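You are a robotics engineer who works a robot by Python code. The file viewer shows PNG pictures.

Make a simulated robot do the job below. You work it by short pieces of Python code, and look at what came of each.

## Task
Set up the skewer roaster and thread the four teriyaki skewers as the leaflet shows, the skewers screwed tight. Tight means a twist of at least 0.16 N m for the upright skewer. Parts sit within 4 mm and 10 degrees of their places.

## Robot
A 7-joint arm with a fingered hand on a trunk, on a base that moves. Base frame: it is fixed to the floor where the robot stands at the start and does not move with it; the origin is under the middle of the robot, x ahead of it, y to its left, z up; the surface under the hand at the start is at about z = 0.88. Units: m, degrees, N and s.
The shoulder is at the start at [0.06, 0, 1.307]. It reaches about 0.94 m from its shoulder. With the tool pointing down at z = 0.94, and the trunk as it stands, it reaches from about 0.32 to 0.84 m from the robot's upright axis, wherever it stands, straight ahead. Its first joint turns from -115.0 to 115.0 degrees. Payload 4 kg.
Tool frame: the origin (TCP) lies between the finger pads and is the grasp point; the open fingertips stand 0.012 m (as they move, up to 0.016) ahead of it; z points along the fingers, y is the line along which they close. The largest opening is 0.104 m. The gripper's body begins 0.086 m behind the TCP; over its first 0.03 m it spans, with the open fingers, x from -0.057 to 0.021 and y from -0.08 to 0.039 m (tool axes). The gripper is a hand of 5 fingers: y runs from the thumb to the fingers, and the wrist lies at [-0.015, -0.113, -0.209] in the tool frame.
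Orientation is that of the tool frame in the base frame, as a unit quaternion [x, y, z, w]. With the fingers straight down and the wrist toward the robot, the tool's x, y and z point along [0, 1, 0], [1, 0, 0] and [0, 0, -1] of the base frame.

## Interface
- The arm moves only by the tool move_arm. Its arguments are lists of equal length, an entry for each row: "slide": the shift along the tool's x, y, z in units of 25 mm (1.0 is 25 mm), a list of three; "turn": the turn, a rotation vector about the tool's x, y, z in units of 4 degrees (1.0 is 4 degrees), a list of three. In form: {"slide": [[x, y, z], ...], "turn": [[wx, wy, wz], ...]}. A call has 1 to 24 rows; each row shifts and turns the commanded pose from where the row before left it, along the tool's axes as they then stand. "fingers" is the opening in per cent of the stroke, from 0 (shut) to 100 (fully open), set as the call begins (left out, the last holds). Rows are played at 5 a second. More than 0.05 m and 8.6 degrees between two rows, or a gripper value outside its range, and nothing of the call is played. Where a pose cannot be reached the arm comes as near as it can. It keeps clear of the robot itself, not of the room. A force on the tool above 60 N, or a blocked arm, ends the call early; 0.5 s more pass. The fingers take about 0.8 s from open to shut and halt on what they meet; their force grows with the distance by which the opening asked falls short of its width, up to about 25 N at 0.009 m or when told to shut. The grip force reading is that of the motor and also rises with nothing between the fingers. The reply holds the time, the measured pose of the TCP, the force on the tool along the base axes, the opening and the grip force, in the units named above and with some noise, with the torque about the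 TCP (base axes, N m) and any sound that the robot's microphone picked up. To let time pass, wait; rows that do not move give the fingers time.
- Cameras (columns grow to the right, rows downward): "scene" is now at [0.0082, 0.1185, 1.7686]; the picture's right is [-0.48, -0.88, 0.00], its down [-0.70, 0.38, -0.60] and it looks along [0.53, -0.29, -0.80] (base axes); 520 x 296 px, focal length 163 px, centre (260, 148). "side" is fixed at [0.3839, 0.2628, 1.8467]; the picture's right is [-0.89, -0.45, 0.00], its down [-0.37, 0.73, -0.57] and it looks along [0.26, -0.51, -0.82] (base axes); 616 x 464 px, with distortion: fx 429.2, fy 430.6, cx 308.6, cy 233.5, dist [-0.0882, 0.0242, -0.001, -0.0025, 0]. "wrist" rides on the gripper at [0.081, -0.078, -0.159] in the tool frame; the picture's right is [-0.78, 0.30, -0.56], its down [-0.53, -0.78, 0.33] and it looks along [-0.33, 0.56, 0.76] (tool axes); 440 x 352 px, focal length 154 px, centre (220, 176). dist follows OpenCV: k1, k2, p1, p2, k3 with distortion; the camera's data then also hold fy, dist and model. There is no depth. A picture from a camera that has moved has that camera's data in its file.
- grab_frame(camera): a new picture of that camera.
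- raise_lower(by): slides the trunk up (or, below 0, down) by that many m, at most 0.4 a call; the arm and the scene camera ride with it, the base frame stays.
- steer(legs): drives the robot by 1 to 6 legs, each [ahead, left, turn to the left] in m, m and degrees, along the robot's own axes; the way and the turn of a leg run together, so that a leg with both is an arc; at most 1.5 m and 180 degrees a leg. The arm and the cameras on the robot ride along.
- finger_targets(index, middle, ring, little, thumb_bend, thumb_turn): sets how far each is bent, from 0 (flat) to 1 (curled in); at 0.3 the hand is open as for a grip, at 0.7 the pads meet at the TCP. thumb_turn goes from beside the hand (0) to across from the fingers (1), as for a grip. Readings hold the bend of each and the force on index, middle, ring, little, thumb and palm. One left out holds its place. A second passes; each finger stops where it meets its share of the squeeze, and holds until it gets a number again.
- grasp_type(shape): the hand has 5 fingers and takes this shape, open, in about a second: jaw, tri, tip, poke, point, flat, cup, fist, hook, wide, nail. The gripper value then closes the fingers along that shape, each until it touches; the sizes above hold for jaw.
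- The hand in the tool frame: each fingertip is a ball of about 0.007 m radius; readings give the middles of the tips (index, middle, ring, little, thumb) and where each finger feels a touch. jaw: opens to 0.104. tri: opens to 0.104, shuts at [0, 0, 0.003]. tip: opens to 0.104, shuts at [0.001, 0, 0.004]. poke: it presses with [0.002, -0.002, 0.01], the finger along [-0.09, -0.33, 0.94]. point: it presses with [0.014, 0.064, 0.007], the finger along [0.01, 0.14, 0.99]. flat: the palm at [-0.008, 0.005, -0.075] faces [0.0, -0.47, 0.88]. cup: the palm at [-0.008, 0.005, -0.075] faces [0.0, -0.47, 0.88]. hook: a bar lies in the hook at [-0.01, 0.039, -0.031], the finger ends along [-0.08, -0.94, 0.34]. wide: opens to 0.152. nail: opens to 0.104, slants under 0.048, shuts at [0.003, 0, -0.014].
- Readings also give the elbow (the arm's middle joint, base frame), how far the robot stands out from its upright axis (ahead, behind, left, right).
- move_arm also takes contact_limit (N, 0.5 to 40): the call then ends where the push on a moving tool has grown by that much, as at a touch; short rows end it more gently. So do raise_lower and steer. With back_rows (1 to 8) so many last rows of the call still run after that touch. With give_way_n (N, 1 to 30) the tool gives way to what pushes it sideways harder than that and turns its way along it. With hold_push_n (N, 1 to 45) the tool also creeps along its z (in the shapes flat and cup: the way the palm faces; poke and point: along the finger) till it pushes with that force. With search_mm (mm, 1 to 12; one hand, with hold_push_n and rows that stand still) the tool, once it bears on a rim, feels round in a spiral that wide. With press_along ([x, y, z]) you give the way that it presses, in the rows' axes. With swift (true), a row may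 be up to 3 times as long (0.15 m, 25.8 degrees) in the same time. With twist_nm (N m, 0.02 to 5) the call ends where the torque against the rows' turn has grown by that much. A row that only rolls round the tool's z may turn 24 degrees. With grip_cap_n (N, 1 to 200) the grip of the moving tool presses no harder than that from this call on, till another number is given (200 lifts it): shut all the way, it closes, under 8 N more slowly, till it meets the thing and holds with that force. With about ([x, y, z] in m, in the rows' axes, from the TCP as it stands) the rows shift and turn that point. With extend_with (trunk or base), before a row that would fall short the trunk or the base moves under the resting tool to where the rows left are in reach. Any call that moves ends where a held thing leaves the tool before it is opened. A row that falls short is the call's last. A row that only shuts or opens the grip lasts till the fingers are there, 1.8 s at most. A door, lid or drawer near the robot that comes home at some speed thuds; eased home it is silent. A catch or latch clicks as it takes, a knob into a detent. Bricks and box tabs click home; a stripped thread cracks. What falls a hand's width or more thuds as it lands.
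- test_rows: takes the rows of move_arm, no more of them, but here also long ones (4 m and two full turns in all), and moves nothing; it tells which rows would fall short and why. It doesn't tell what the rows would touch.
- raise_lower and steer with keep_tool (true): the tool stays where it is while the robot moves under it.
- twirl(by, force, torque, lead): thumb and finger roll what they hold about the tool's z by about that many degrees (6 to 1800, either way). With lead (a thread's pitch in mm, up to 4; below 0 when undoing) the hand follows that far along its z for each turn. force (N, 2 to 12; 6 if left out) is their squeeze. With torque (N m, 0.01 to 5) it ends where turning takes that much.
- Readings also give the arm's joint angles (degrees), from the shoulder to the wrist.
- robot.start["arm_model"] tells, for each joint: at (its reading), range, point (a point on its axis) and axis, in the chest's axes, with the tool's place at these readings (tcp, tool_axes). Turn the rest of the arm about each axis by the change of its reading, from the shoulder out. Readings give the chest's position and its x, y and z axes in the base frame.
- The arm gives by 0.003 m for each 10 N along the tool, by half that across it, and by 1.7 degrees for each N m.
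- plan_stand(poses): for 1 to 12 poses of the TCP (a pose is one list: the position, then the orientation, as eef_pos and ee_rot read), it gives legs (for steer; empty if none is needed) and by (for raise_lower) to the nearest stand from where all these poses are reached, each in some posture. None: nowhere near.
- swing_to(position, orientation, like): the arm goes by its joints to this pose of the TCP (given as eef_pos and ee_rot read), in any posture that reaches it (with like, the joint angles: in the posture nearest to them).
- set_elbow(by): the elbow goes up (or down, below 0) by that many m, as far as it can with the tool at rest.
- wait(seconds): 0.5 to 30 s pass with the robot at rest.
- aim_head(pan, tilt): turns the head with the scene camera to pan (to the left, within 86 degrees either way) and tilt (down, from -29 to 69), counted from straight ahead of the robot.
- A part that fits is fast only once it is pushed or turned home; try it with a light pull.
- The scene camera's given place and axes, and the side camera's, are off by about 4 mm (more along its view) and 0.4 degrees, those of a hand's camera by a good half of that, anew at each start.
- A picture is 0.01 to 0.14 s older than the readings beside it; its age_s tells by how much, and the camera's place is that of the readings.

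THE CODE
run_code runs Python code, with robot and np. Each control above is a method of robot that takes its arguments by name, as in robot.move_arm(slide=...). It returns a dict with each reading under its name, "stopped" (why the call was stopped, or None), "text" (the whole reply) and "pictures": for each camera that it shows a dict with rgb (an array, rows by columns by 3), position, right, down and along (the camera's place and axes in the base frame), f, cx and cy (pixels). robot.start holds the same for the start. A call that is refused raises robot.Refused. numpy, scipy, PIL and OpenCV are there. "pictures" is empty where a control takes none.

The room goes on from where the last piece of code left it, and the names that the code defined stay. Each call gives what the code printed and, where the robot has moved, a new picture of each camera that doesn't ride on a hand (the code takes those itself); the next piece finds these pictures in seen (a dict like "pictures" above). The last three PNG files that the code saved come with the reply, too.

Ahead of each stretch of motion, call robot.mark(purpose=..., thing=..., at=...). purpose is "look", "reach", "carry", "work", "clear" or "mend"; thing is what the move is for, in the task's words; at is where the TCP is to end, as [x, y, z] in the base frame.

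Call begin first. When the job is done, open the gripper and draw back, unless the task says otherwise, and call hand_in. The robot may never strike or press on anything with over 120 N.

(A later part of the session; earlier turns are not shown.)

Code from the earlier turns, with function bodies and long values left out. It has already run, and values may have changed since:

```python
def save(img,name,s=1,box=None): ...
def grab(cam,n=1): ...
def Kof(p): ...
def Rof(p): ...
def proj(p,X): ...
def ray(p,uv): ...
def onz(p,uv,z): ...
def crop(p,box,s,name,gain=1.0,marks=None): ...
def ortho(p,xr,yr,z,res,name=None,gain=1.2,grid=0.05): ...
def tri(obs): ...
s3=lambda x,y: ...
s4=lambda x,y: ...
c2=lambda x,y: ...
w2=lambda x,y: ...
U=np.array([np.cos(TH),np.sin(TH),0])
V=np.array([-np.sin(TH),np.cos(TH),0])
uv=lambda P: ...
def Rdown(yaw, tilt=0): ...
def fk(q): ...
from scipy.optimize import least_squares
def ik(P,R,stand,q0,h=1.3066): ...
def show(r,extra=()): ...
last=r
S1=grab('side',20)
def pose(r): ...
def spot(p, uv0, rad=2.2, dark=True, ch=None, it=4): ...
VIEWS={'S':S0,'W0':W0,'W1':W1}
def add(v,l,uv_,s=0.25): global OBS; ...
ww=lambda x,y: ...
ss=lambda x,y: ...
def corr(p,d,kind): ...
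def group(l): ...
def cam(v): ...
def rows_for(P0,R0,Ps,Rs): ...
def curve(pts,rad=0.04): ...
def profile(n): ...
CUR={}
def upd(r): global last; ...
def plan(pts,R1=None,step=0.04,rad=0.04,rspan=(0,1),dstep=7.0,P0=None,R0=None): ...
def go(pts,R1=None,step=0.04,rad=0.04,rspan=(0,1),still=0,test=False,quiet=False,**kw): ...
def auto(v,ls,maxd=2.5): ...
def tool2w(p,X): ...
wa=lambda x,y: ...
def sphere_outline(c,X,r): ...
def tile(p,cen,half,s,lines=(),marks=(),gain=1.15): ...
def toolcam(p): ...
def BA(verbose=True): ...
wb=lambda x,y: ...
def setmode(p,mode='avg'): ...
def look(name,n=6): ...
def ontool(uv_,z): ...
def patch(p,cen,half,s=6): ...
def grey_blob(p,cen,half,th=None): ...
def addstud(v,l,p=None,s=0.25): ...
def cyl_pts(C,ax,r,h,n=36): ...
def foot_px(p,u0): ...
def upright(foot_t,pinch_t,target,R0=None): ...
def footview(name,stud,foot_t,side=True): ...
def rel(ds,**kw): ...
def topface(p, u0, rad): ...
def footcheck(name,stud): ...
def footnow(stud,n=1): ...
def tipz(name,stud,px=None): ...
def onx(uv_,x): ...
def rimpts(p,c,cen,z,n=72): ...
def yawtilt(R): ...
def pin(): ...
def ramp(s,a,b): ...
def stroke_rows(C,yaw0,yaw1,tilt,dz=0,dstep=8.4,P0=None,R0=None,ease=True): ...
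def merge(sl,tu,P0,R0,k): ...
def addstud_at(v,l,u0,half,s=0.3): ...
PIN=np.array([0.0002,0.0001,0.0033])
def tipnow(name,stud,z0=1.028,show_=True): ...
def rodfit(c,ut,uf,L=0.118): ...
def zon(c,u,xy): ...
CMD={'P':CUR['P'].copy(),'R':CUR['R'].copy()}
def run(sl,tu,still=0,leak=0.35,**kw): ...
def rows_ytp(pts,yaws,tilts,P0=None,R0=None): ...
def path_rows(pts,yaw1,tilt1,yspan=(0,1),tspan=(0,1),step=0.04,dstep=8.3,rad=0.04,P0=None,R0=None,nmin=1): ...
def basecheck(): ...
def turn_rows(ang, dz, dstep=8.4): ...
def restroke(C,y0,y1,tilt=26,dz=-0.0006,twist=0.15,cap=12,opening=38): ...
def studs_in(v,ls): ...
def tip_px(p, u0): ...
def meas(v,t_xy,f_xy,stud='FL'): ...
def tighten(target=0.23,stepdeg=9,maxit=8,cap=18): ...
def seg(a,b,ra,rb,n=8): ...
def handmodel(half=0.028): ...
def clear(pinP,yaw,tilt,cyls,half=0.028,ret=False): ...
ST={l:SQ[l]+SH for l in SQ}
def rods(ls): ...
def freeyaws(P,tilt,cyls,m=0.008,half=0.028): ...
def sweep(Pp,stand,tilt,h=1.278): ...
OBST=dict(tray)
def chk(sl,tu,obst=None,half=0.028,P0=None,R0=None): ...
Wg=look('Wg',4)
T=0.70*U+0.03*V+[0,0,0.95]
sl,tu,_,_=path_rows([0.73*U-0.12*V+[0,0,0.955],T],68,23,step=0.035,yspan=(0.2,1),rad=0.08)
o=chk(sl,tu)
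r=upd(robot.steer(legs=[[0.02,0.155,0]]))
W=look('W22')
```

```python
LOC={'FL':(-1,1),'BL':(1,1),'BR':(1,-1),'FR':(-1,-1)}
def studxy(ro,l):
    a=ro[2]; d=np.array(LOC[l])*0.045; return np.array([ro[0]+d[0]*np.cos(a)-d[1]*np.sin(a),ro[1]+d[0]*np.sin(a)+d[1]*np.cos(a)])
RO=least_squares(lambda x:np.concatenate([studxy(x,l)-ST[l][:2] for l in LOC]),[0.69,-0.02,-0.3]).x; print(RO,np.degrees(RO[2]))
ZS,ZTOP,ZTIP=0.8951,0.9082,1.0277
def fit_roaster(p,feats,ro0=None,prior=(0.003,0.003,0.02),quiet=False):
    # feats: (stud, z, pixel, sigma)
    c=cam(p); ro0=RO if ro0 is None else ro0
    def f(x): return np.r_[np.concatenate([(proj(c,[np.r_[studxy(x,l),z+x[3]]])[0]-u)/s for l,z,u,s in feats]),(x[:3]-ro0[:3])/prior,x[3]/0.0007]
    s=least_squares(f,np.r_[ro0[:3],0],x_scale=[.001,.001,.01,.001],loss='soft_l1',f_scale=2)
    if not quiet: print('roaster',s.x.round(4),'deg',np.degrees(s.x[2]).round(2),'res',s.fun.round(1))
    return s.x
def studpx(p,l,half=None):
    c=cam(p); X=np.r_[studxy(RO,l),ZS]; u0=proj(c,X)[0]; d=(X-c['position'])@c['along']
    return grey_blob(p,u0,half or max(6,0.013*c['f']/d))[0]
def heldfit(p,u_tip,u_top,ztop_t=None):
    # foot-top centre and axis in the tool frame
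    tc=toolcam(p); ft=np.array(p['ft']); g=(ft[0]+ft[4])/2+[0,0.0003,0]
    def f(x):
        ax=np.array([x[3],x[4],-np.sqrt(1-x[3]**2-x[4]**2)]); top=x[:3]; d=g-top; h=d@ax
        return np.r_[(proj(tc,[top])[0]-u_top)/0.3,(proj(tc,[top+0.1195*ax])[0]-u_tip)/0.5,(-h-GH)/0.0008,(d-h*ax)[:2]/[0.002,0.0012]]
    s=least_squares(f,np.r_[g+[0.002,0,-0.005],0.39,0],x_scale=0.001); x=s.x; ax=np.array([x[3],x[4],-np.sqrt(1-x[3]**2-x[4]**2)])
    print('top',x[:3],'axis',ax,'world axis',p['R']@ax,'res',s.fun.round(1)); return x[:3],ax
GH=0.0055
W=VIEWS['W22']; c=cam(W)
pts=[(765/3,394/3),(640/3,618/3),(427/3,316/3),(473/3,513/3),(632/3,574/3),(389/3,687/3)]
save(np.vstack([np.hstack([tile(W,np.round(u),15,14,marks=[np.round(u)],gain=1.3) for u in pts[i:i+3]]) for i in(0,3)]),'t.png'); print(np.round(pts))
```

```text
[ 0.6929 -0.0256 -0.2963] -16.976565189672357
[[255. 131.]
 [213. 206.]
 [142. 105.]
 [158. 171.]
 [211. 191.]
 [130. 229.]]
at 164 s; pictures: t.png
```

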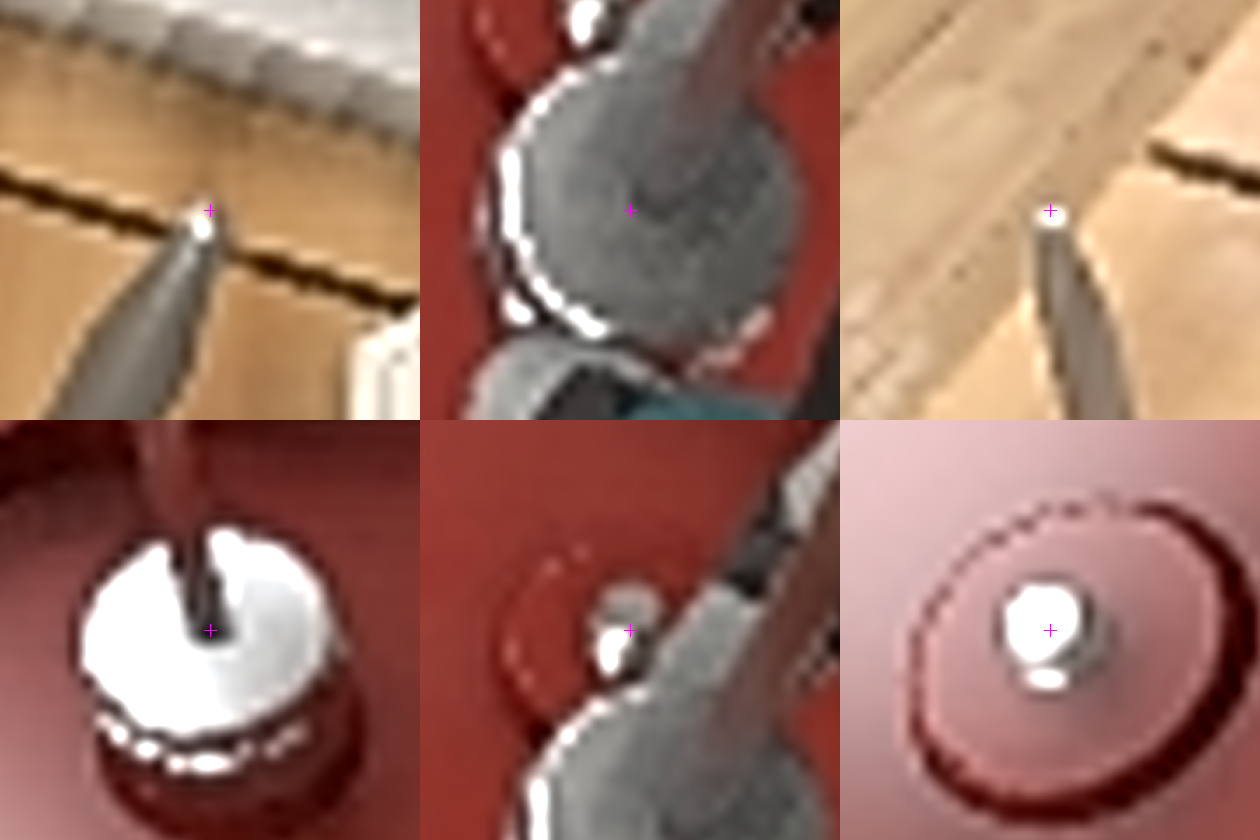

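```python
def tp(cen,x,y,s=14,half=15): return np.array(cen,float)+(np.array([x,y])-half*s)/s
feats=[('FL',ZTIP,tp((142,105),208,198),0.5),('FL',ZTOP,tp((158,171),209,210),0.3),('BL',ZS,tp((211,191),206,208),0.3),('FR',ZS,tp((130,229),218,215),0.4),('BR',ZS,studpx(W,'BR'),0.25)]
x=fit_roaster(W,feats); RO=x[:3]; print({l:studxy(RO,l) for l in LOC})
top_t,ax_t=heldfit(W,tp((255,131),213,200),tp((213,206),232,200))
for l in LOC: ST[l]=np.r_[studxy(RO,l),ZS]
OBST.update(rods(['FL']))
B=np.r_[ST['BL'][:2],0.905]
sl,tu,Pe,Re=path_rows([B+[0,0,0.02]],108,23,step=0.015); chk(sl,tu)
sl2,tu2,_,_=stroke_rows(B,108,-22,23,P0=Pe,R0=Re); chk(sl2,tu2,P0=Pe,R0=Re)
a,b=merge(sl+sl2,tu+tu2,CMD['P'],CMD['R'],2); print(robot.test_rows(slide=a,turn=b)['text'])
STAND=[0.187,-0.0995,-18]; q=np.array(last['joint angles'])
for y in(70,85,100,110,120):
    R=Rdown(y,23); q,e=ik(B-R@PIN,R,STAND,q,1.2857); print(y,q.round(0),round(e,1))
```

```text
roaster [ 0.6921 -0.0259 -0.3084 -0.0004] deg -17.67 res [-1.1 -0.4  0.7  0.7  0.5  0.2 -0.5 -0.3  0.2 -0.3 -0.3 -0.1 -0.6 -0.5]
{'FL': array([0.6628, 0.0307]), 'BL': array([0.7486, 0.0033]), 'BR': array([ 0.7213, -0.0824]), 'FR': array([ 0.6355, -0.0551])}
top [ 0.0027 -0.0013 -0.002 ] axis [ 0.374   0.0033 -0.9274] world axis [0.0204 0.0034 0.9998] res [-0.1 -0.1  0.   0.  -0.   0.5  0.1]
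   clear mm [(20.7, 'leaflet', 6), (57.0, 'FLf', 6), (67.4, 'FL', 6), (151.1, 'backwall', 6)]
   clear mm [(13.8, 'leaflet', 0), (28.4, 'FL', 16), (32.1, 'FLf', 16), (151.8, 'backwall', 0)]
every row is in reach
fingertips at the last pose, as now bent (base frame): [[0.766, -0.003, 0.906], [0.734, -0.027, 0.96], [0.727, -0.042, 0.959], [0.72, -0.053, 0.959], [0.732, 0.012, 0.907]]
70 [ 16. 101.  72.  65. -47.  58. -51.] 0.0
85 [  9. 102.  74.  54. -45.  72. -64.] 0.0
100 [  1. 102.  75.  43. -46.  84. -77.] 0.0
110 [ -4. 103.  74.  36. -47.  91. -86.] 0.0
120 [-10. 103.  74.  28. -48.  98. -95.] 0.0
at 164 s; pictures: scene, side
```

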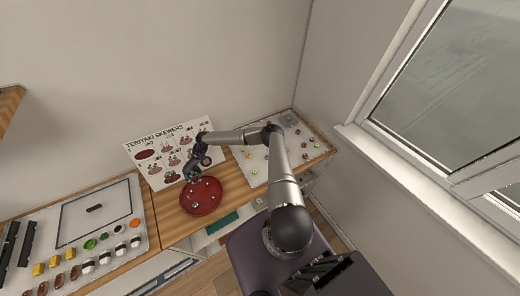

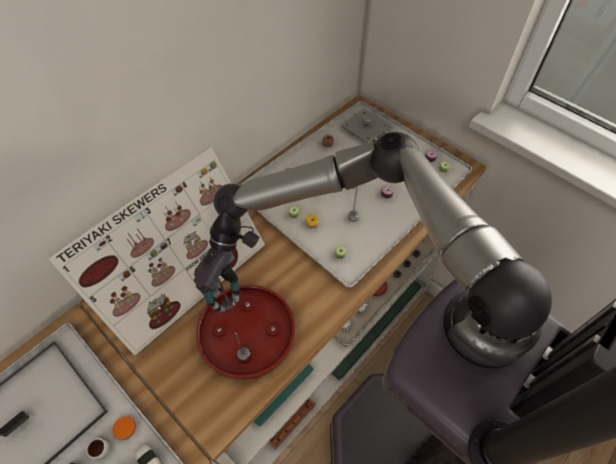

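```python
def pin_for(pt_t,target,yaw,tilt): return np.array(target)-Rdown(yaw,tilt)@(pt_t-PIN)
bot_t=top_t-0.017*ax_t; TL=22.0
T=pin_for(bot_t,np.r_[ST['BL'][:2],0.906],100,TL)
sl,tu,_,_=path_rows([T+[0,0,0.015],T],100,TL,step=0.016,yspan=(0,0.8),rad=0.015); chk(sl,tu)
r=run(sl,tu,still=1)
def hoverview(name,standing,free):
    W=look(name); c=cam(W); tc=toolcam(W)
    pts=[proj(tc,top_t+0.1195*ax_t)[0],proj(tc,top_t)[0]]
    for l in standing: pts+=[proj(c,np.r_[ST[l][:2],ZTIP])[0],proj(c,np.r_[ST[l][:2],ZTOP])[0]]
    for l in free: pts+=[proj(c,ST[l])[0]]
    pts=(pts+[pts[1]]*6)[:max(6,len(pts)+(-len(pts))%3)]
    save(np.vstack([np.hstack([tile(W,u,15,14,marks=[u],gain=1.3) for u in pts[i:i+3]]) for i in range(0,len(pts),3)]),'t.png'); print(np.round(pts,1).tolist()); return W,pts
W,pts=hoverview('W23',['FL'],['FR','BR'])
```

```text
clear mm [(26.2, 'leaflet', 6), (59.4, 'FLf', 6), (71.2, 'FL', 4), (160.2, 'backwall', 4)]
t 166.4 n 8 pin [0.7502 0.0042 0.9172] e [ 1.5 -0.7  0.1] yaw/tilt [100.2  22.2] F [-0.2, -0.7, -1.3]  M [-0.01, -0.01, 0.0] w 0.0227 g 12.2
    ff [10.1, 0.0, 0.0, 0.1, 10.1, 0.0] touch [[0.0001, 0.0132, 0.0041], [0.0025, -0.0146, 0.0025]] tips [0.0011, 0.0168, 0.0038] [0.0021, -0.0198, 0.0031]
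[[255.2, 130.3], [214.6, 205.3], [160.9, 72.8], [169.3, 161.8], [106.2, 203.2], [148.9, 264.4]]
at 166 s; pictures: scene, side, t.png
```

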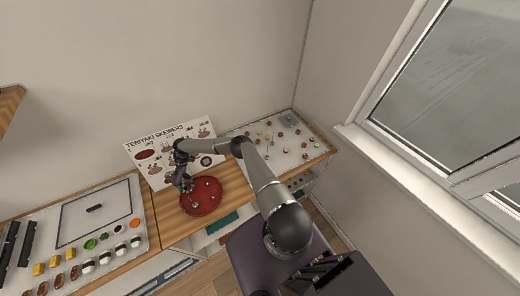

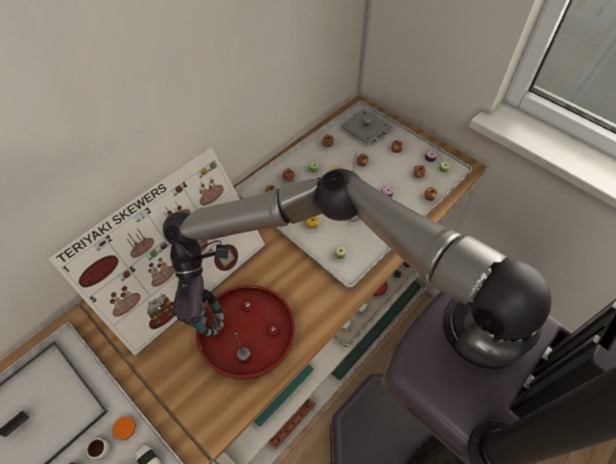

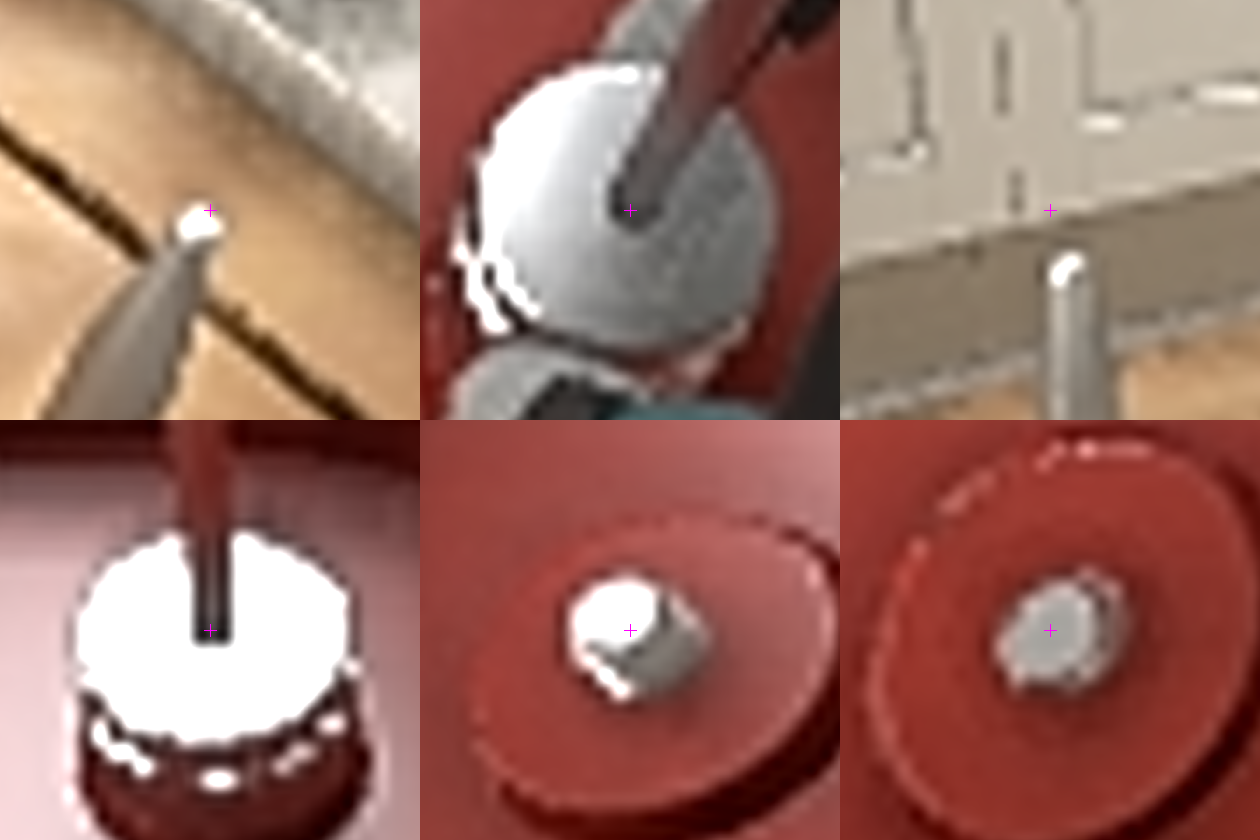

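```python
ZTIP,ZTOP=1.0263,0.9075
feats=[('FL',ZTIP,tp(pts[2],225,248),0.6),('FL',ZTOP,tp(pts[3],213,214),0.3),('FR',ZS,tp(pts[4],219,217),0.3),('BR',ZS,tp(pts[5],222,209),0.3)]
x=fit_roaster(W,feats); print(studxy(x,'BL'),ST['BL'])
top_t,ax_t=heldfit(W,tp(pts[0],208,204),tp(pts[1],210,206)); bot_t=top_t-0.017*ax_t
bw=tool2w(W,bot_t)[0]; d=np.r_[studxy(x,'BL')-bw[:2],0]; print(bw,d)
```

```text
roaster [ 0.6926 -0.0256 -0.3045 -0.0004] deg -17.45 res [-0.6 -0.4  0.3  0.6 -0.1 -0.6  0.2  0.2  0.2  0.1  0.2 -0.5]
[0.749  0.0039] [0.7486 0.0033 0.8951]
top [ 0.0029 -0.001  -0.002 ] axis [ 0.3741  0.0028 -0.9274] world axis [0.0043 0.0014 1.    ] res [-0.1  0.   0.  -0.   0.   0.4 -0.1]
[0.7498 0.0029 0.9061] [-0.0008  0.001   0.    ]
at 166 s; pictures: none, as the robot has not moved
```

```python
RO=x[:3]
for l in LOC: ST[l]=np.r_[studxy(RO,l),ZS]
def relw(ds,**kw):
    sl=[(CMD['R'].T@np.array(d_)/0.025).tolist() for d_ in ds]; return run(sl,[[0,0,0]]*len(sl),**kw)
r=relw([d+[0,0,-0.001]]+[[0,0,-0.0015]]*7,contact_limit=3.0)
print('foot bottom',CUR['P']+CUR['R']@bot_t)
W,pts=hoverview('W24',['FL'],['FR','BR'])
```

```text
t 168.4 n 8 pin [0.7495 0.0058 0.9069] e [1.  0.2 1.3] yaw/tilt [100.2  22.2] F [-0.3, 1.8, -1.0]  M [0.04, -0.01, -0.02] w 0.0225 g 12.5
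    ff [11.4, 0.1, 0.0, 0.0, 10.1, 0.0] touch [[-0.0004, 0.0128, 0.004], [0.0017, -0.0151, 0.0028]] tips [0.0011, 0.0168, 0.0038] [0.0011, -0.0197, 0.0033]
foot bottom [0.7491 0.0045 0.8958]
[[255.1, 129.9], [214.5, 205.0], [159.7, 61.1], [168.9, 158.7], [102.4, 201.5], [147.5, 266.1]]
at 168 s; pictures: scene, side, t.png
```

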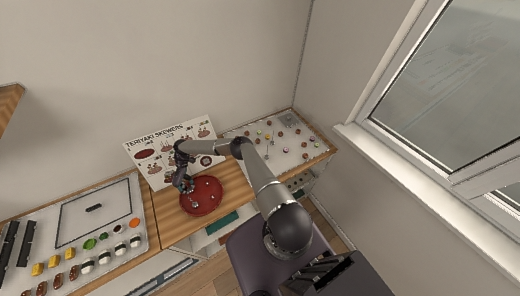

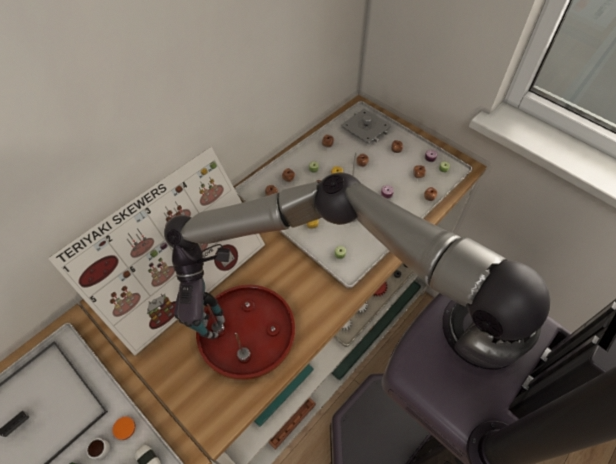

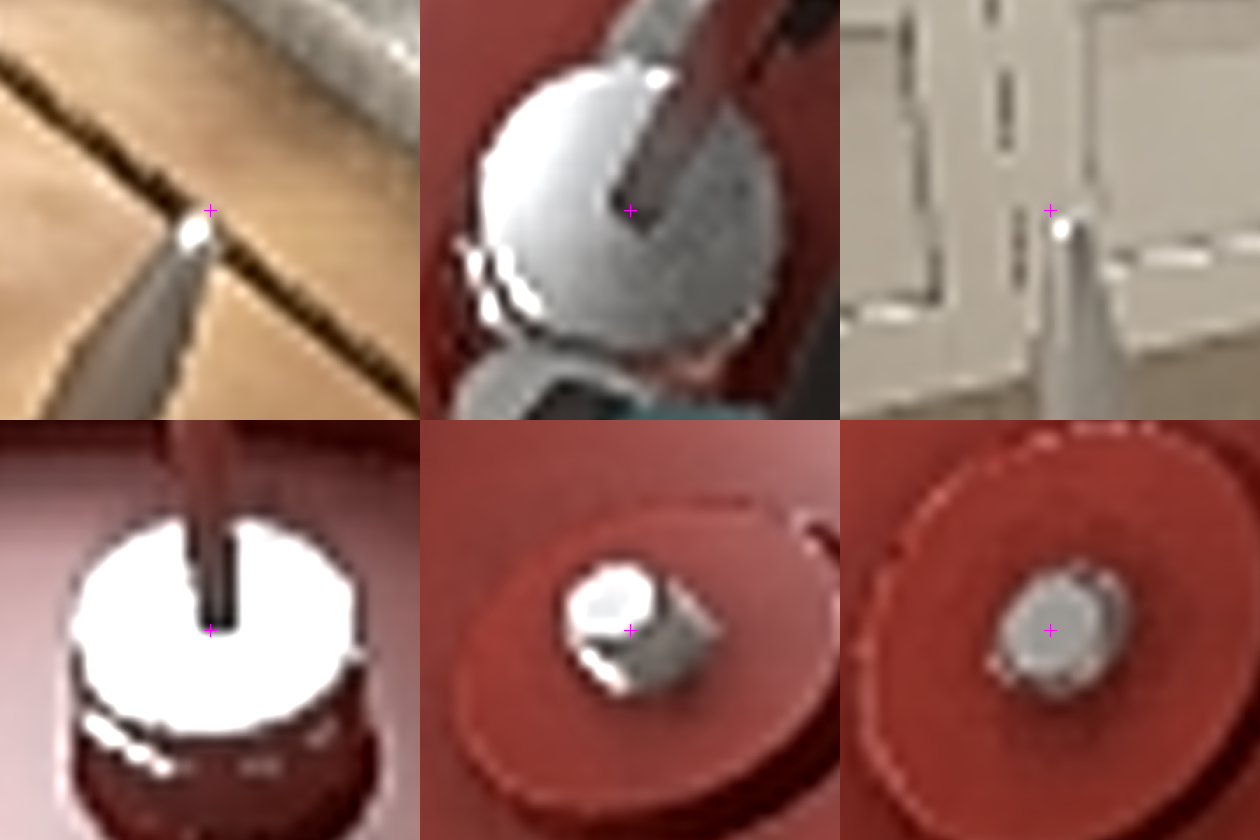

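```python
robot.mark(purpose='work',thing='skewer',at=[0.749,0.004,0.903])
r=relw([[0,0.0002,-0.001]]*4,contact_limit=3.5)
print('foot bottom',CUR['P']+CUR['R']@bot_t)
sl,tu=turn_rows(-126,-0.0003); o=chk(sl,tu)
r=run(sl,tu,twist_nm=0.12); print(r['elbow'],r['joint angles'])
print('foot bottom',CUR['P']+CUR['R']@bot_t); TOT=126
```

```text
t 169.8 n 4 pin [0.7493 0.0058 0.9066] e [ 0.5 -0.7  4.5] yaw/tilt [100.2  22.2] F [0.6, 1.8, 1.5]  M [-0.04, 0.02, -0.02] w 0.0225 g 12.3
    ff [11.1, 0.1, 0.0, 0.0, 10.3, 0.0] touch [[-0.0001, 0.0129, 0.0036], [0.0016, -0.0145, 0.0029]] tips [0.0011, 0.0168, 0.0038] [0.003, -0.0203, 0.0031]
    STOP stopped in row 4: the force on the tool changed by as much as was asked; the commanded pose now lies on the ro
foot bottom [0.7489 0.0045 0.8955]
   clear mm [(20.6, 'leaflet', 0), (22.3, 'FL', 15), (33.3, 'FLf', 15), (160.6, 'backwall', 0)]
t 174.1 n 16 pin [0.7497 0.0022 0.9061] e [-0.1 -0.4 -0.2] yaw/tilt [-26.1  22.4] F [2.4, 4.3, -3.2]  M [-0.01, -0.03, 0.02] w 0.0234 g 11.5
    ff [10.8, 0.0, 0.1, 0.0, 10.2, 0.1] touch [[0.0001, 0.0126, 0.0038], [0.0028, -0.0147, 0.0021]] tips [0.0011, 0.0168, 0.0038] [0.0029, -0.0199, 0.0031]
[0.5572, -0.0972, 1.4366] [-21.4, 63.9, 10.7, 107.4, 20.9, -36.5, 16.3]
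foot bottom [0.749  0.0033 0.895 ]
at 174 s; pictures: scene, side
```

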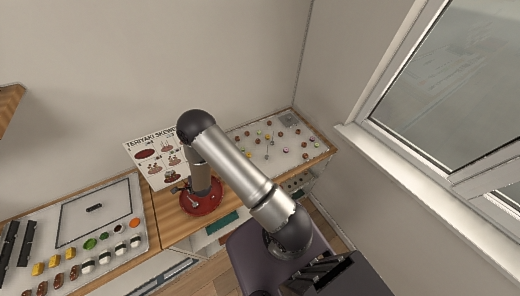

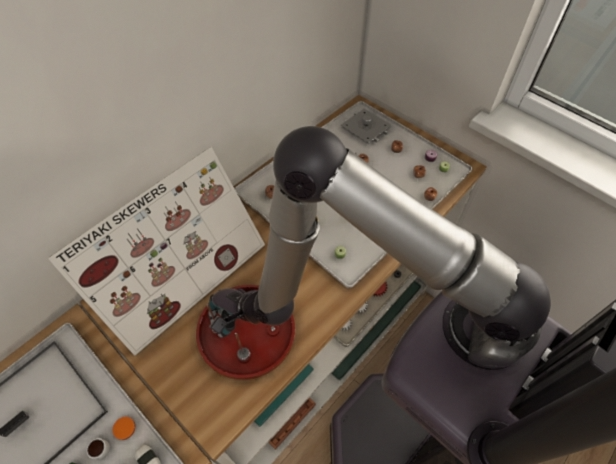

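```python
def gripc():
    ft=np.array(last['fingertips']); g=(ft[0]+ft[4])/2+[0,0.0003,0]; g[0]*=0.5; return CUR['P']+CUR['R']@g
def run_q(*a,**k):
    import io,contextlib
    b=io.StringIO()
    with contextlib.redirect_stdout(b): r=run(*a,**k)
    if r['stopped'] or any(x in b.getvalue() for x in('sound','heard')): print(b.getvalue(),end='')
    return r
def screw_down(C,y0,y1,tilt,nmax,cap=11,opening=37):
    global TOT
    for i in range(nmax):
        C[2]=max(0.8992,0.9038-TOT/360*0.0013)
        yn=yawtilt(CMD['R'])[0]
        sl,tu,_,_=stroke_rows(C,yn,y0,tilt,dstep=13)
        r=run_q([[0,0,0]]+sl,[[0,0,0]]+tu,fingers=opening,swift=True,leak=0.15)
        if r['stopped'] or r.get('touch'): print('touch in return',r.get('touch')); return r,False
        r=run_q([[0,0,0]],[[0,0,0]],fingers=0,grip_cap_n=cap,leak=0.1); g1=gripc(); f1=r.get('mean force')
        if r['stopped'] or min(r['finger forces'][0],r['finger forces'][4])<0.4: print('grip?',r['finger forces'],r.get('touch')); return r,False
        sl,tu=turn_rows(y1-y0,(y1-y0)/360*0.0013)
        r=run_q(sl,tu,twist_nm=0.12); TOT+=y0-yawtilt(CUR['R'])[0]; g2=gripc()+np.array(r['ft_force'])*0.0002
        C[:2]=0.5*C[:2]+0.25*(g1[:2]+g2[:2])
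        print('t',r['time_s'],'tot',round(TOT),'g1',g1.round(4),f1,'g2',g2.round(4),'F',r['ft_force'],'Mz',r['moment'][2],'ff',r['finger forces'][0],r['finger forces'][4],'elbow z',r['elbow'][2])
        if r['stopped']: return r,True
    return r,False
C=np.r_[ST['BL'][:2]+[0.0003,0],0.9035]
r,seated=screw_down(C,100,-26,23,5)
basecheck()
```

```text
t 184.4 tot 252 g1 [0.7486 0.0035 0.9017] [-0.54, 1.17, -0.08] g2 [0.7506 0.0045 0.9019] F [1.5, -0.3, 2.3] Mz 0.02 ff 11.4 10.9 elbow z 1.4357
t 194.6 tot 378 g1 [0.7479 0.0035 0.9023] [0.19, 0.48, 0.05] g2 [0.7489 0.0039 0.9019] F [-0.3, 1.8, 0.5] Mz 0.01 ff 10.3 10.6 elbow z 1.4369
t 204.3 tot 504 g1 [0.7492 0.0044 0.9002] [-0.2, 0.41, 0.08] g2 [0.7486 0.0047 0.9008] F [2.0, 0.6, -0.5] Mz -0.01 ff 10.3 9.1 elbow z 1.4375
t 215.4 tot 630 g1 [0.7475 0.0034 0.9015] [-0.29, 1.26, -0.02] g2 [0.7494 0.0052 0.9008] F [-0.1, 1.0, 0.2] Mz 0.03 ff 9.8 10.5 elbow z 1.4386
t 225.7 tot 756 g1 [0.7495 0.0043 0.9027] [-0.04, 1.35, 0.05] g2 [0.7495 0.0037 0.9036] F [1.2, 1.0, -0.3] Mz 0.05 ff 10.6 9.8 elbow z 1.4409
stud shifts px {'FR': [-0.23, -0.46], 'BL': [4.44, 0.46], 'FL': [-0.92, -1.45]}
at 226 s; pictures: scene, side
```

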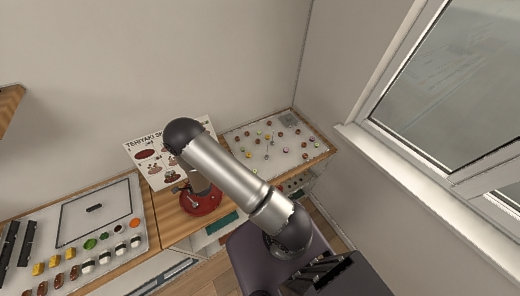

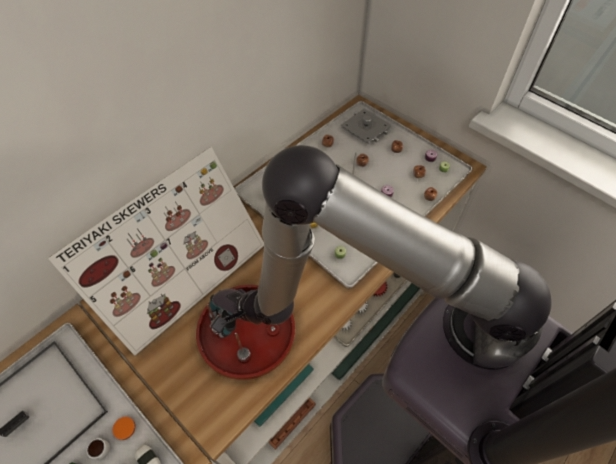

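```python
r,seated=screw_down(C,100,-26,23,8)
print(seated,TOT,r['moment']); basecheck()
W=look('W25'); crop(W,(130,90,330,270),6,'w2.png',1.4)
```

```text
t 235.6 tot 882 g1 [0.7493 0.004  0.9005] [-0.21, 0.49, -0.02] g2 [0.7499 0.0045 0.9003] F [0.1, 1.7, -0.2] Mz 0.03 ff 9.9 10.8 elbow z 1.4395
t 246.0 tot 1008 g1 [0.7493 0.0028 0.902 ] [-0.14, 0.43, 0.01] g2 [0.7487 0.0029 0.8983] F [1.2, 2.8, -0.7] Mz 0.03 ff 10.6 10.8 elbow z 1.4375
t 256.9 tot 1134 g1 [0.7499 0.004  0.8996] [-0.08, 1.38, 0.01] g2 [0.7508 0.0041 0.8997] F [-0.3, -3.0, 0.2] Mz 0.04 ff 10.9 9.9 elbow z 1.4352
t 267.5 tot 1259 g1 [0.7497 0.0041 0.8981] [-0.07, -0.32, 0.14] g2 [0.7494 0.0045 0.8985] F [-0.4, -0.9, -0.6] Mz 0.04 ff 9.6 9.7 elbow z 1.4356
t 278.0 tot 1385 g1 [0.7507 0.0045 0.8986] [-0.01, -0.32, 0.1] g2 [0.7492 0.0059 0.8967] F [-3.1, 4.0, -1.3] Mz 0.01 ff 7.3 11.5 elbow z 1.4332
t 288.2 n 16 pin [0.7498 0.0056 0.8985] e [ 1.2  0.2 -0.6] yaw/tilt [-2.7 23.4] F [0.5, 2.9, 0.1]  M [-0.03, -0.01, 0.05] w 0.0216 g 11.0
    ff [9.0, 0.1, 0.1, 0.1, 8.9, 0.0] touch [[0.0002, 0.015, 0.0034], [0.0016, -0.0119, 0.0022]] tips [0.0012, 0.0185, 0.0038] [0.0032, -0.017, 0.0035]
    STOP stopped in row 15: the torque grew by the amount asked; the commanded pose is now the measured one
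t 288.2 tot 1488 g1 [0.7496 0.004  0.9006] [0.04, -0.09, -0.14] g2 [0.7509 0.0071 0.8985] F [0.5, 2.9, 0.1] Mz 0.05 ff 9.0 8.9 elbow z 1.428
True 1488.110580866193 [-0.03, -0.01, 0.05]
stud shifts px {'FR': [-0.12, -0.25], 'BL': [4.4, 3.66], 'BR': [0.25, -3.32], 'FL': [-0.96, -1.51]}
at 288 s; pictures: scene, side, w2.png
```

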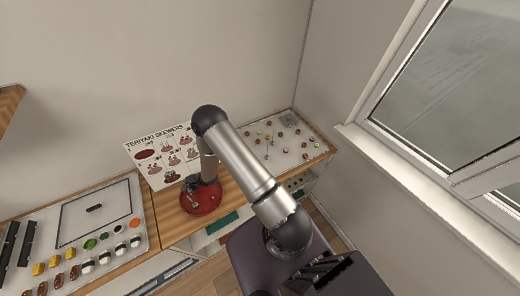

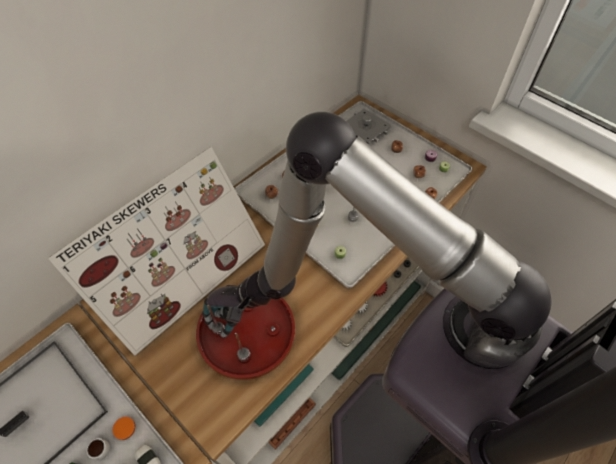

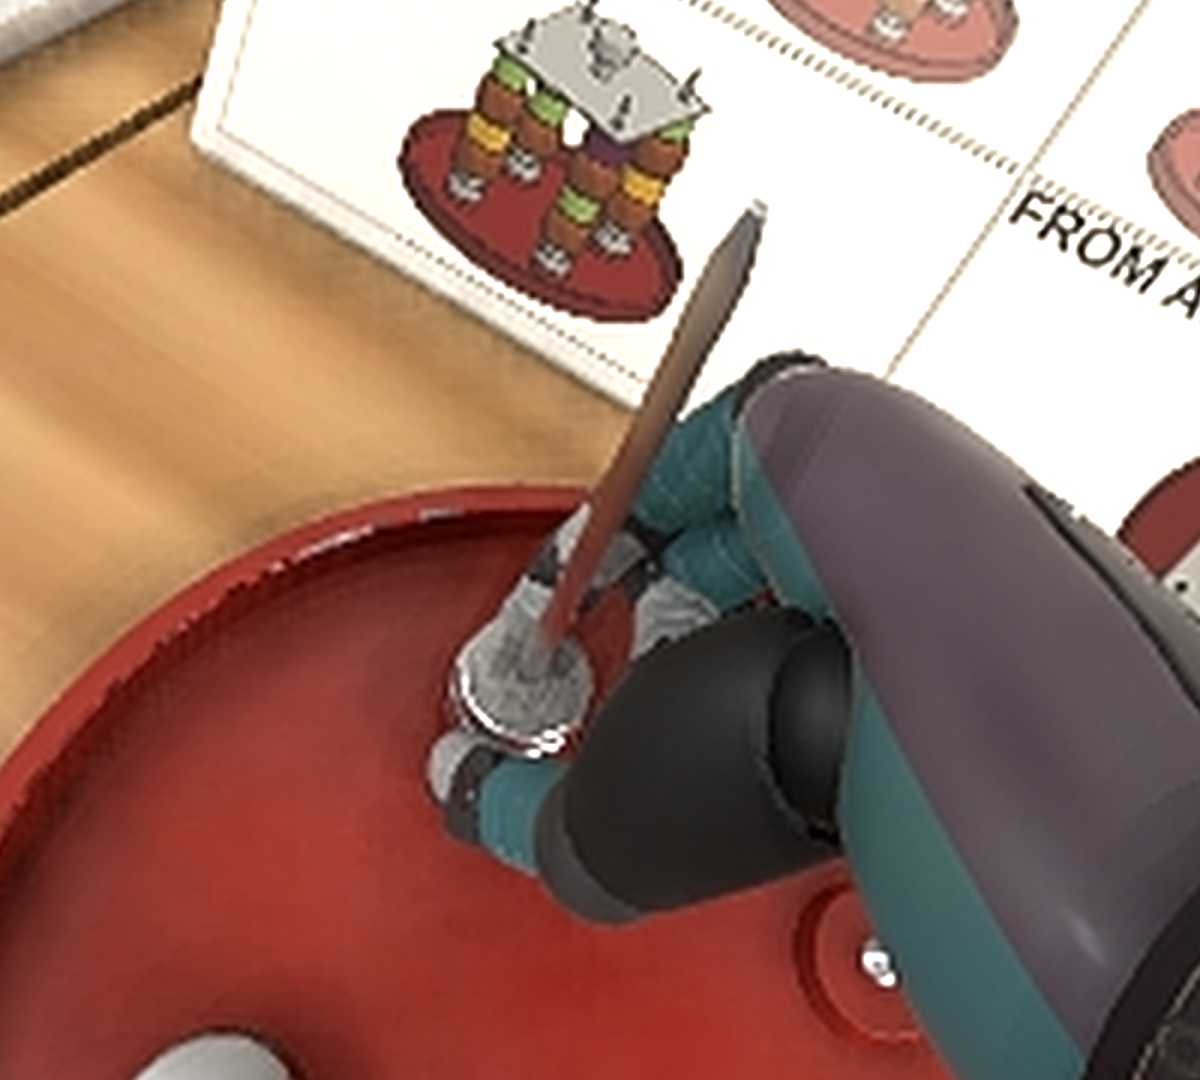

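```python
r=tighten(target=0.23,stepdeg=8,maxit=3); basecheck()
```

```text
t 289.3 n 3 pin [0.7485 0.0082 0.8988] e [-1.2  2.4  0.3] yaw/tilt [-10.   23.8] F [1.7, 6.3, 0.1]  M [-0.01, 0.0, 0.12] w 0.0217 g 17.2
    ff [17.9, 0.0, 0.0, 0.0, 14.4, 0.0] touch [[-0.0005, 0.0149, 0.0027], [-0.0011, -0.0118, 0.0019]] tips [0.0006, 0.0187, 0.0033] [-0.0004, -0.0161, 0.0034]
t 290.4 n 3 pin [0.7488 0.0083 0.8988] e [-0.9  2.3  0.3] yaw/tilt [-18.  24.] F [3.9, 3.9, -0.4]  M [-0.01, 0.01, 0.17] w 0.0217 g 18.6
    ff [18.7, 0.0, 0.0, 0.0, 14.5, 0.0] touch [[-0.0023, 0.0151, 0.0026], [-0.0016, -0.0117, 0.0016]] tips [0.0006, 0.0187, 0.0033] [-0.0021, -0.0162, 0.0021]
t 291.5 n 3 pin [0.7492 0.0077 0.8989] e [-0.6  1.6  0.4] yaw/tilt [-25.8  23.6] F [3.5, 4.3, -0.3]  M [0.03, 0.02, 0.25] w 0.0219 g 17.7
    ff [20.8, 0.0, 0.0, 0.0, 15.4, 0.0] touch [[-0.0016, 0.0162, 0.0029], [-0.0018, -0.0112, 0.002]] tips [0.0006, 0.0187, 0.0033] [-0.0021, -0.0162, 0.0021]
stud shifts px {'FR': [0.77, -2.97], 'BL': [0.15, -4.61], 'FL': [-0.35, -2.18]}
at 292 s; pictures: scene, side
```

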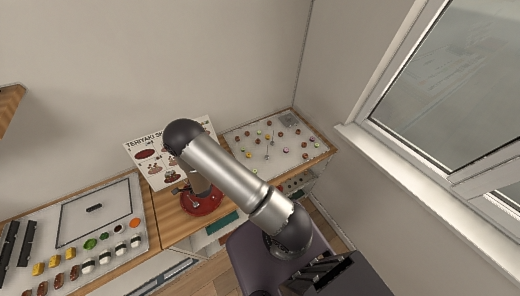

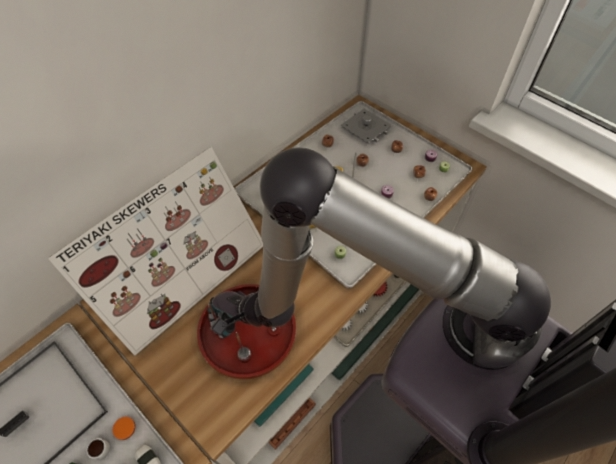

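```python
r=run([[0,0,0]],[[0,0,0]],leak=0)
Sn=grab('side',10); save(np.hstack([tile(p,(246,332),55,6,gain=1.5) for p in(S1,Sn)]),'t2.png')
```

```text
t 291.8 n 1 pin [0.7491 0.0076 0.8989] e [-0.7  1.5  0.4] yaw/tilt [-25.8  23.6] F [3.7, 4.4, -0.3] [4.49, 4.13, 0.04] M [0.02, -0.02, 0.18] w 0.0215 g 18.8
    ff [20.8, 0.0, 0.0, 0.0, 15.3, 0.1] touch [[-0.0016, 0.0159, 0.0027], [-0.0024, -0.0115, 0.0025]] tips [0.0006, 0.0187, 0.0033] [-0.0021, -0.0162, 0.0021]
at 292 s; pictures: scene, side, t2.png
```

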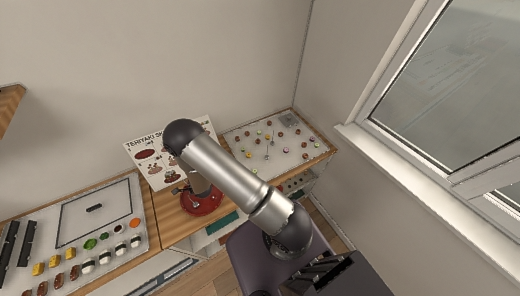

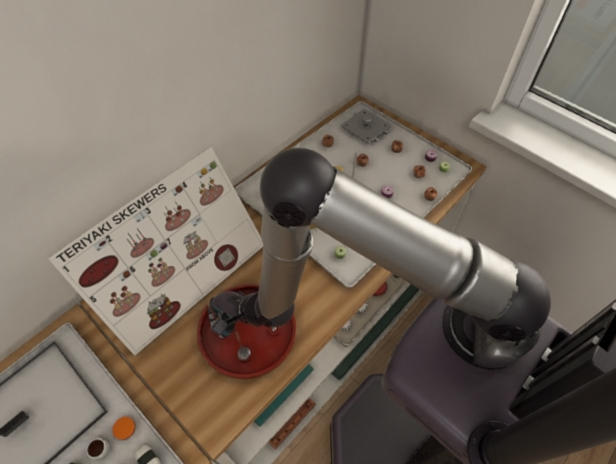

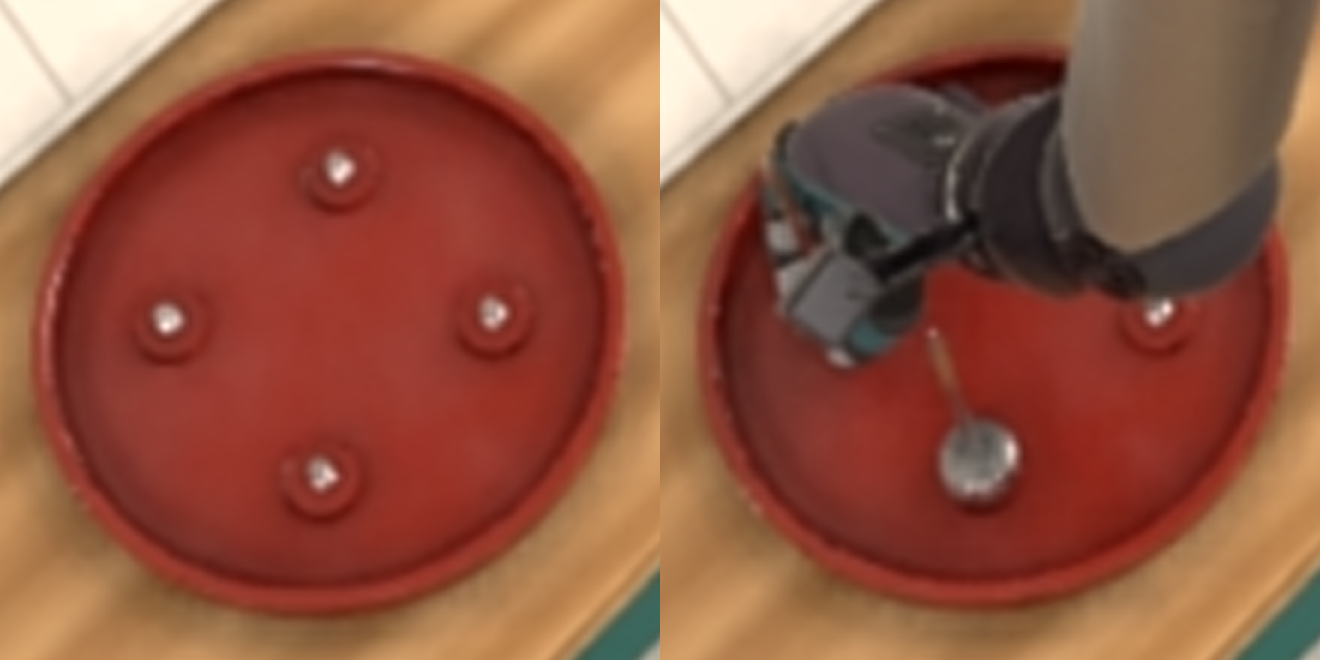

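```python
sl,tu=turn_rows(-7,0,dstep=3.6)
sl[0]=(np.array(sl[0])+CMD['R'].T@np.array([0.0009,0.0012,0])/0.025).tolist(); chk(sl,tu,half=0.02)
r=run(sl,tu,twist_nm=0.16,leak=0)
r=run([[0,0,0]],[[0,0,0]],leak=0)
```

```text
clear mm [(6.6, 'FL', 1), (30.4, 'FLf', 1), (69.7, 'leaflet', 0), (262.0, 'L1', 0)]
t 292.9 n 2 pin [0.7504 0.0084 0.8991] e [-0.6  1.   0.6] yaw/tilt [-33.4  23.6] F [3.7, 1.3, -0.1]  M [0.02, -0.01, -0.02] w 0.014 g 18.1
    ff [0.1, 1.2, 0.0, 0.1, 0.0, 0.0] touch [[-0.0031, 0.0023, -0.036]] tips [0.0032, 0.0066, 0.001] [0.0056, -0.0002, -0.0019]
t 293.8 n 1 pin [0.7498 0.0089 0.9005] e [-1.2  1.5  2. ] yaw/tilt [-33.4  23.6] F [2.7, 2.4, 0.7] [2.82, 1.82, 0.43] M [0.13, -0.08, 0.02] w 0.0083 g 17.1
    ff [0.0, 4.3, 0.0, 0.0, 0.0, 0.0] touch [[-0.0024, 0.0018, -0.0368]] tips [0.0023, 0.0069, 0.0021] [0.0064, 0.0, -0.0003]
at 294 s; pictures: scene, side
```

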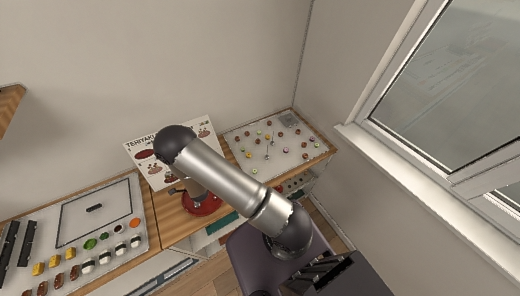

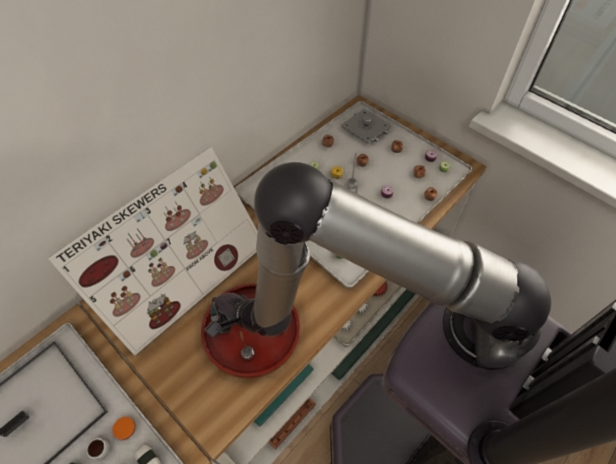

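```python
W=look('W26'); save(W['rgb'],'w.png',3)
Sn=grab('side',10); save(np.hstack([tile(p,(246,332),55,6,gain=1.5) for p in(S1,Sn)]),'t2.png'); print(last['text'])
```

```text
time_s: 293.8
eef_pos: [0.7489, 0.0077, 0.9034]
ee_rot: [0.862, 0.464, 0.18, -0.097]
ft_force: [2.7, 2.4, 0.7]
mean force: [2.82, 1.82, 0.43]
moment: [0.13, -0.08, 0.02]
width: 0.0083
gripper_force: 17.1
shape: tip
bend: [0.71, 1.0, 1.0, 1.0, 0.72, 1.0]
finger forces: [0.0, 4.3, 0.0, 0.0, 0.0, 0.0]
fingertips: [[0.0023, 0.0069, 0.0021], [-0.0086, -0.0025, -0.059], [-0.0246, -0.0031, -0.0664], [-0.0374, -0.0054, -0.0699], [0.0064, 0.0, -0.0003]]
touch: [-, [-0.0024, 0.0018, -0.0368], -, -, -]
joint angles: [-33.3, 64.5, 0.9, 106.4, 26.5, -35.1, 29.3]
elbow: [0.5469, -0.0339, 1.4363]
joints allow a turn about the tool's z of: [20.0, -360.0]
trunk travel left (down, up): [-0.864, 0.126]
robot x, y, heading: [0.1831, -0.0984, -18.0]
stands out: [0.54, 0.276, 0.29, 0.276]
chest position: [0.1868, -0.0963, 1.2858]
chest axes: [[0.9523, -0.3051, -0.0018], [0.3051, 0.9523, -0.002], [0.0023, 0.0013, 1.0]]
head pan, tilt: [-28.9, 52.8]
at 294 s; pictures: w.png, t2.png
```

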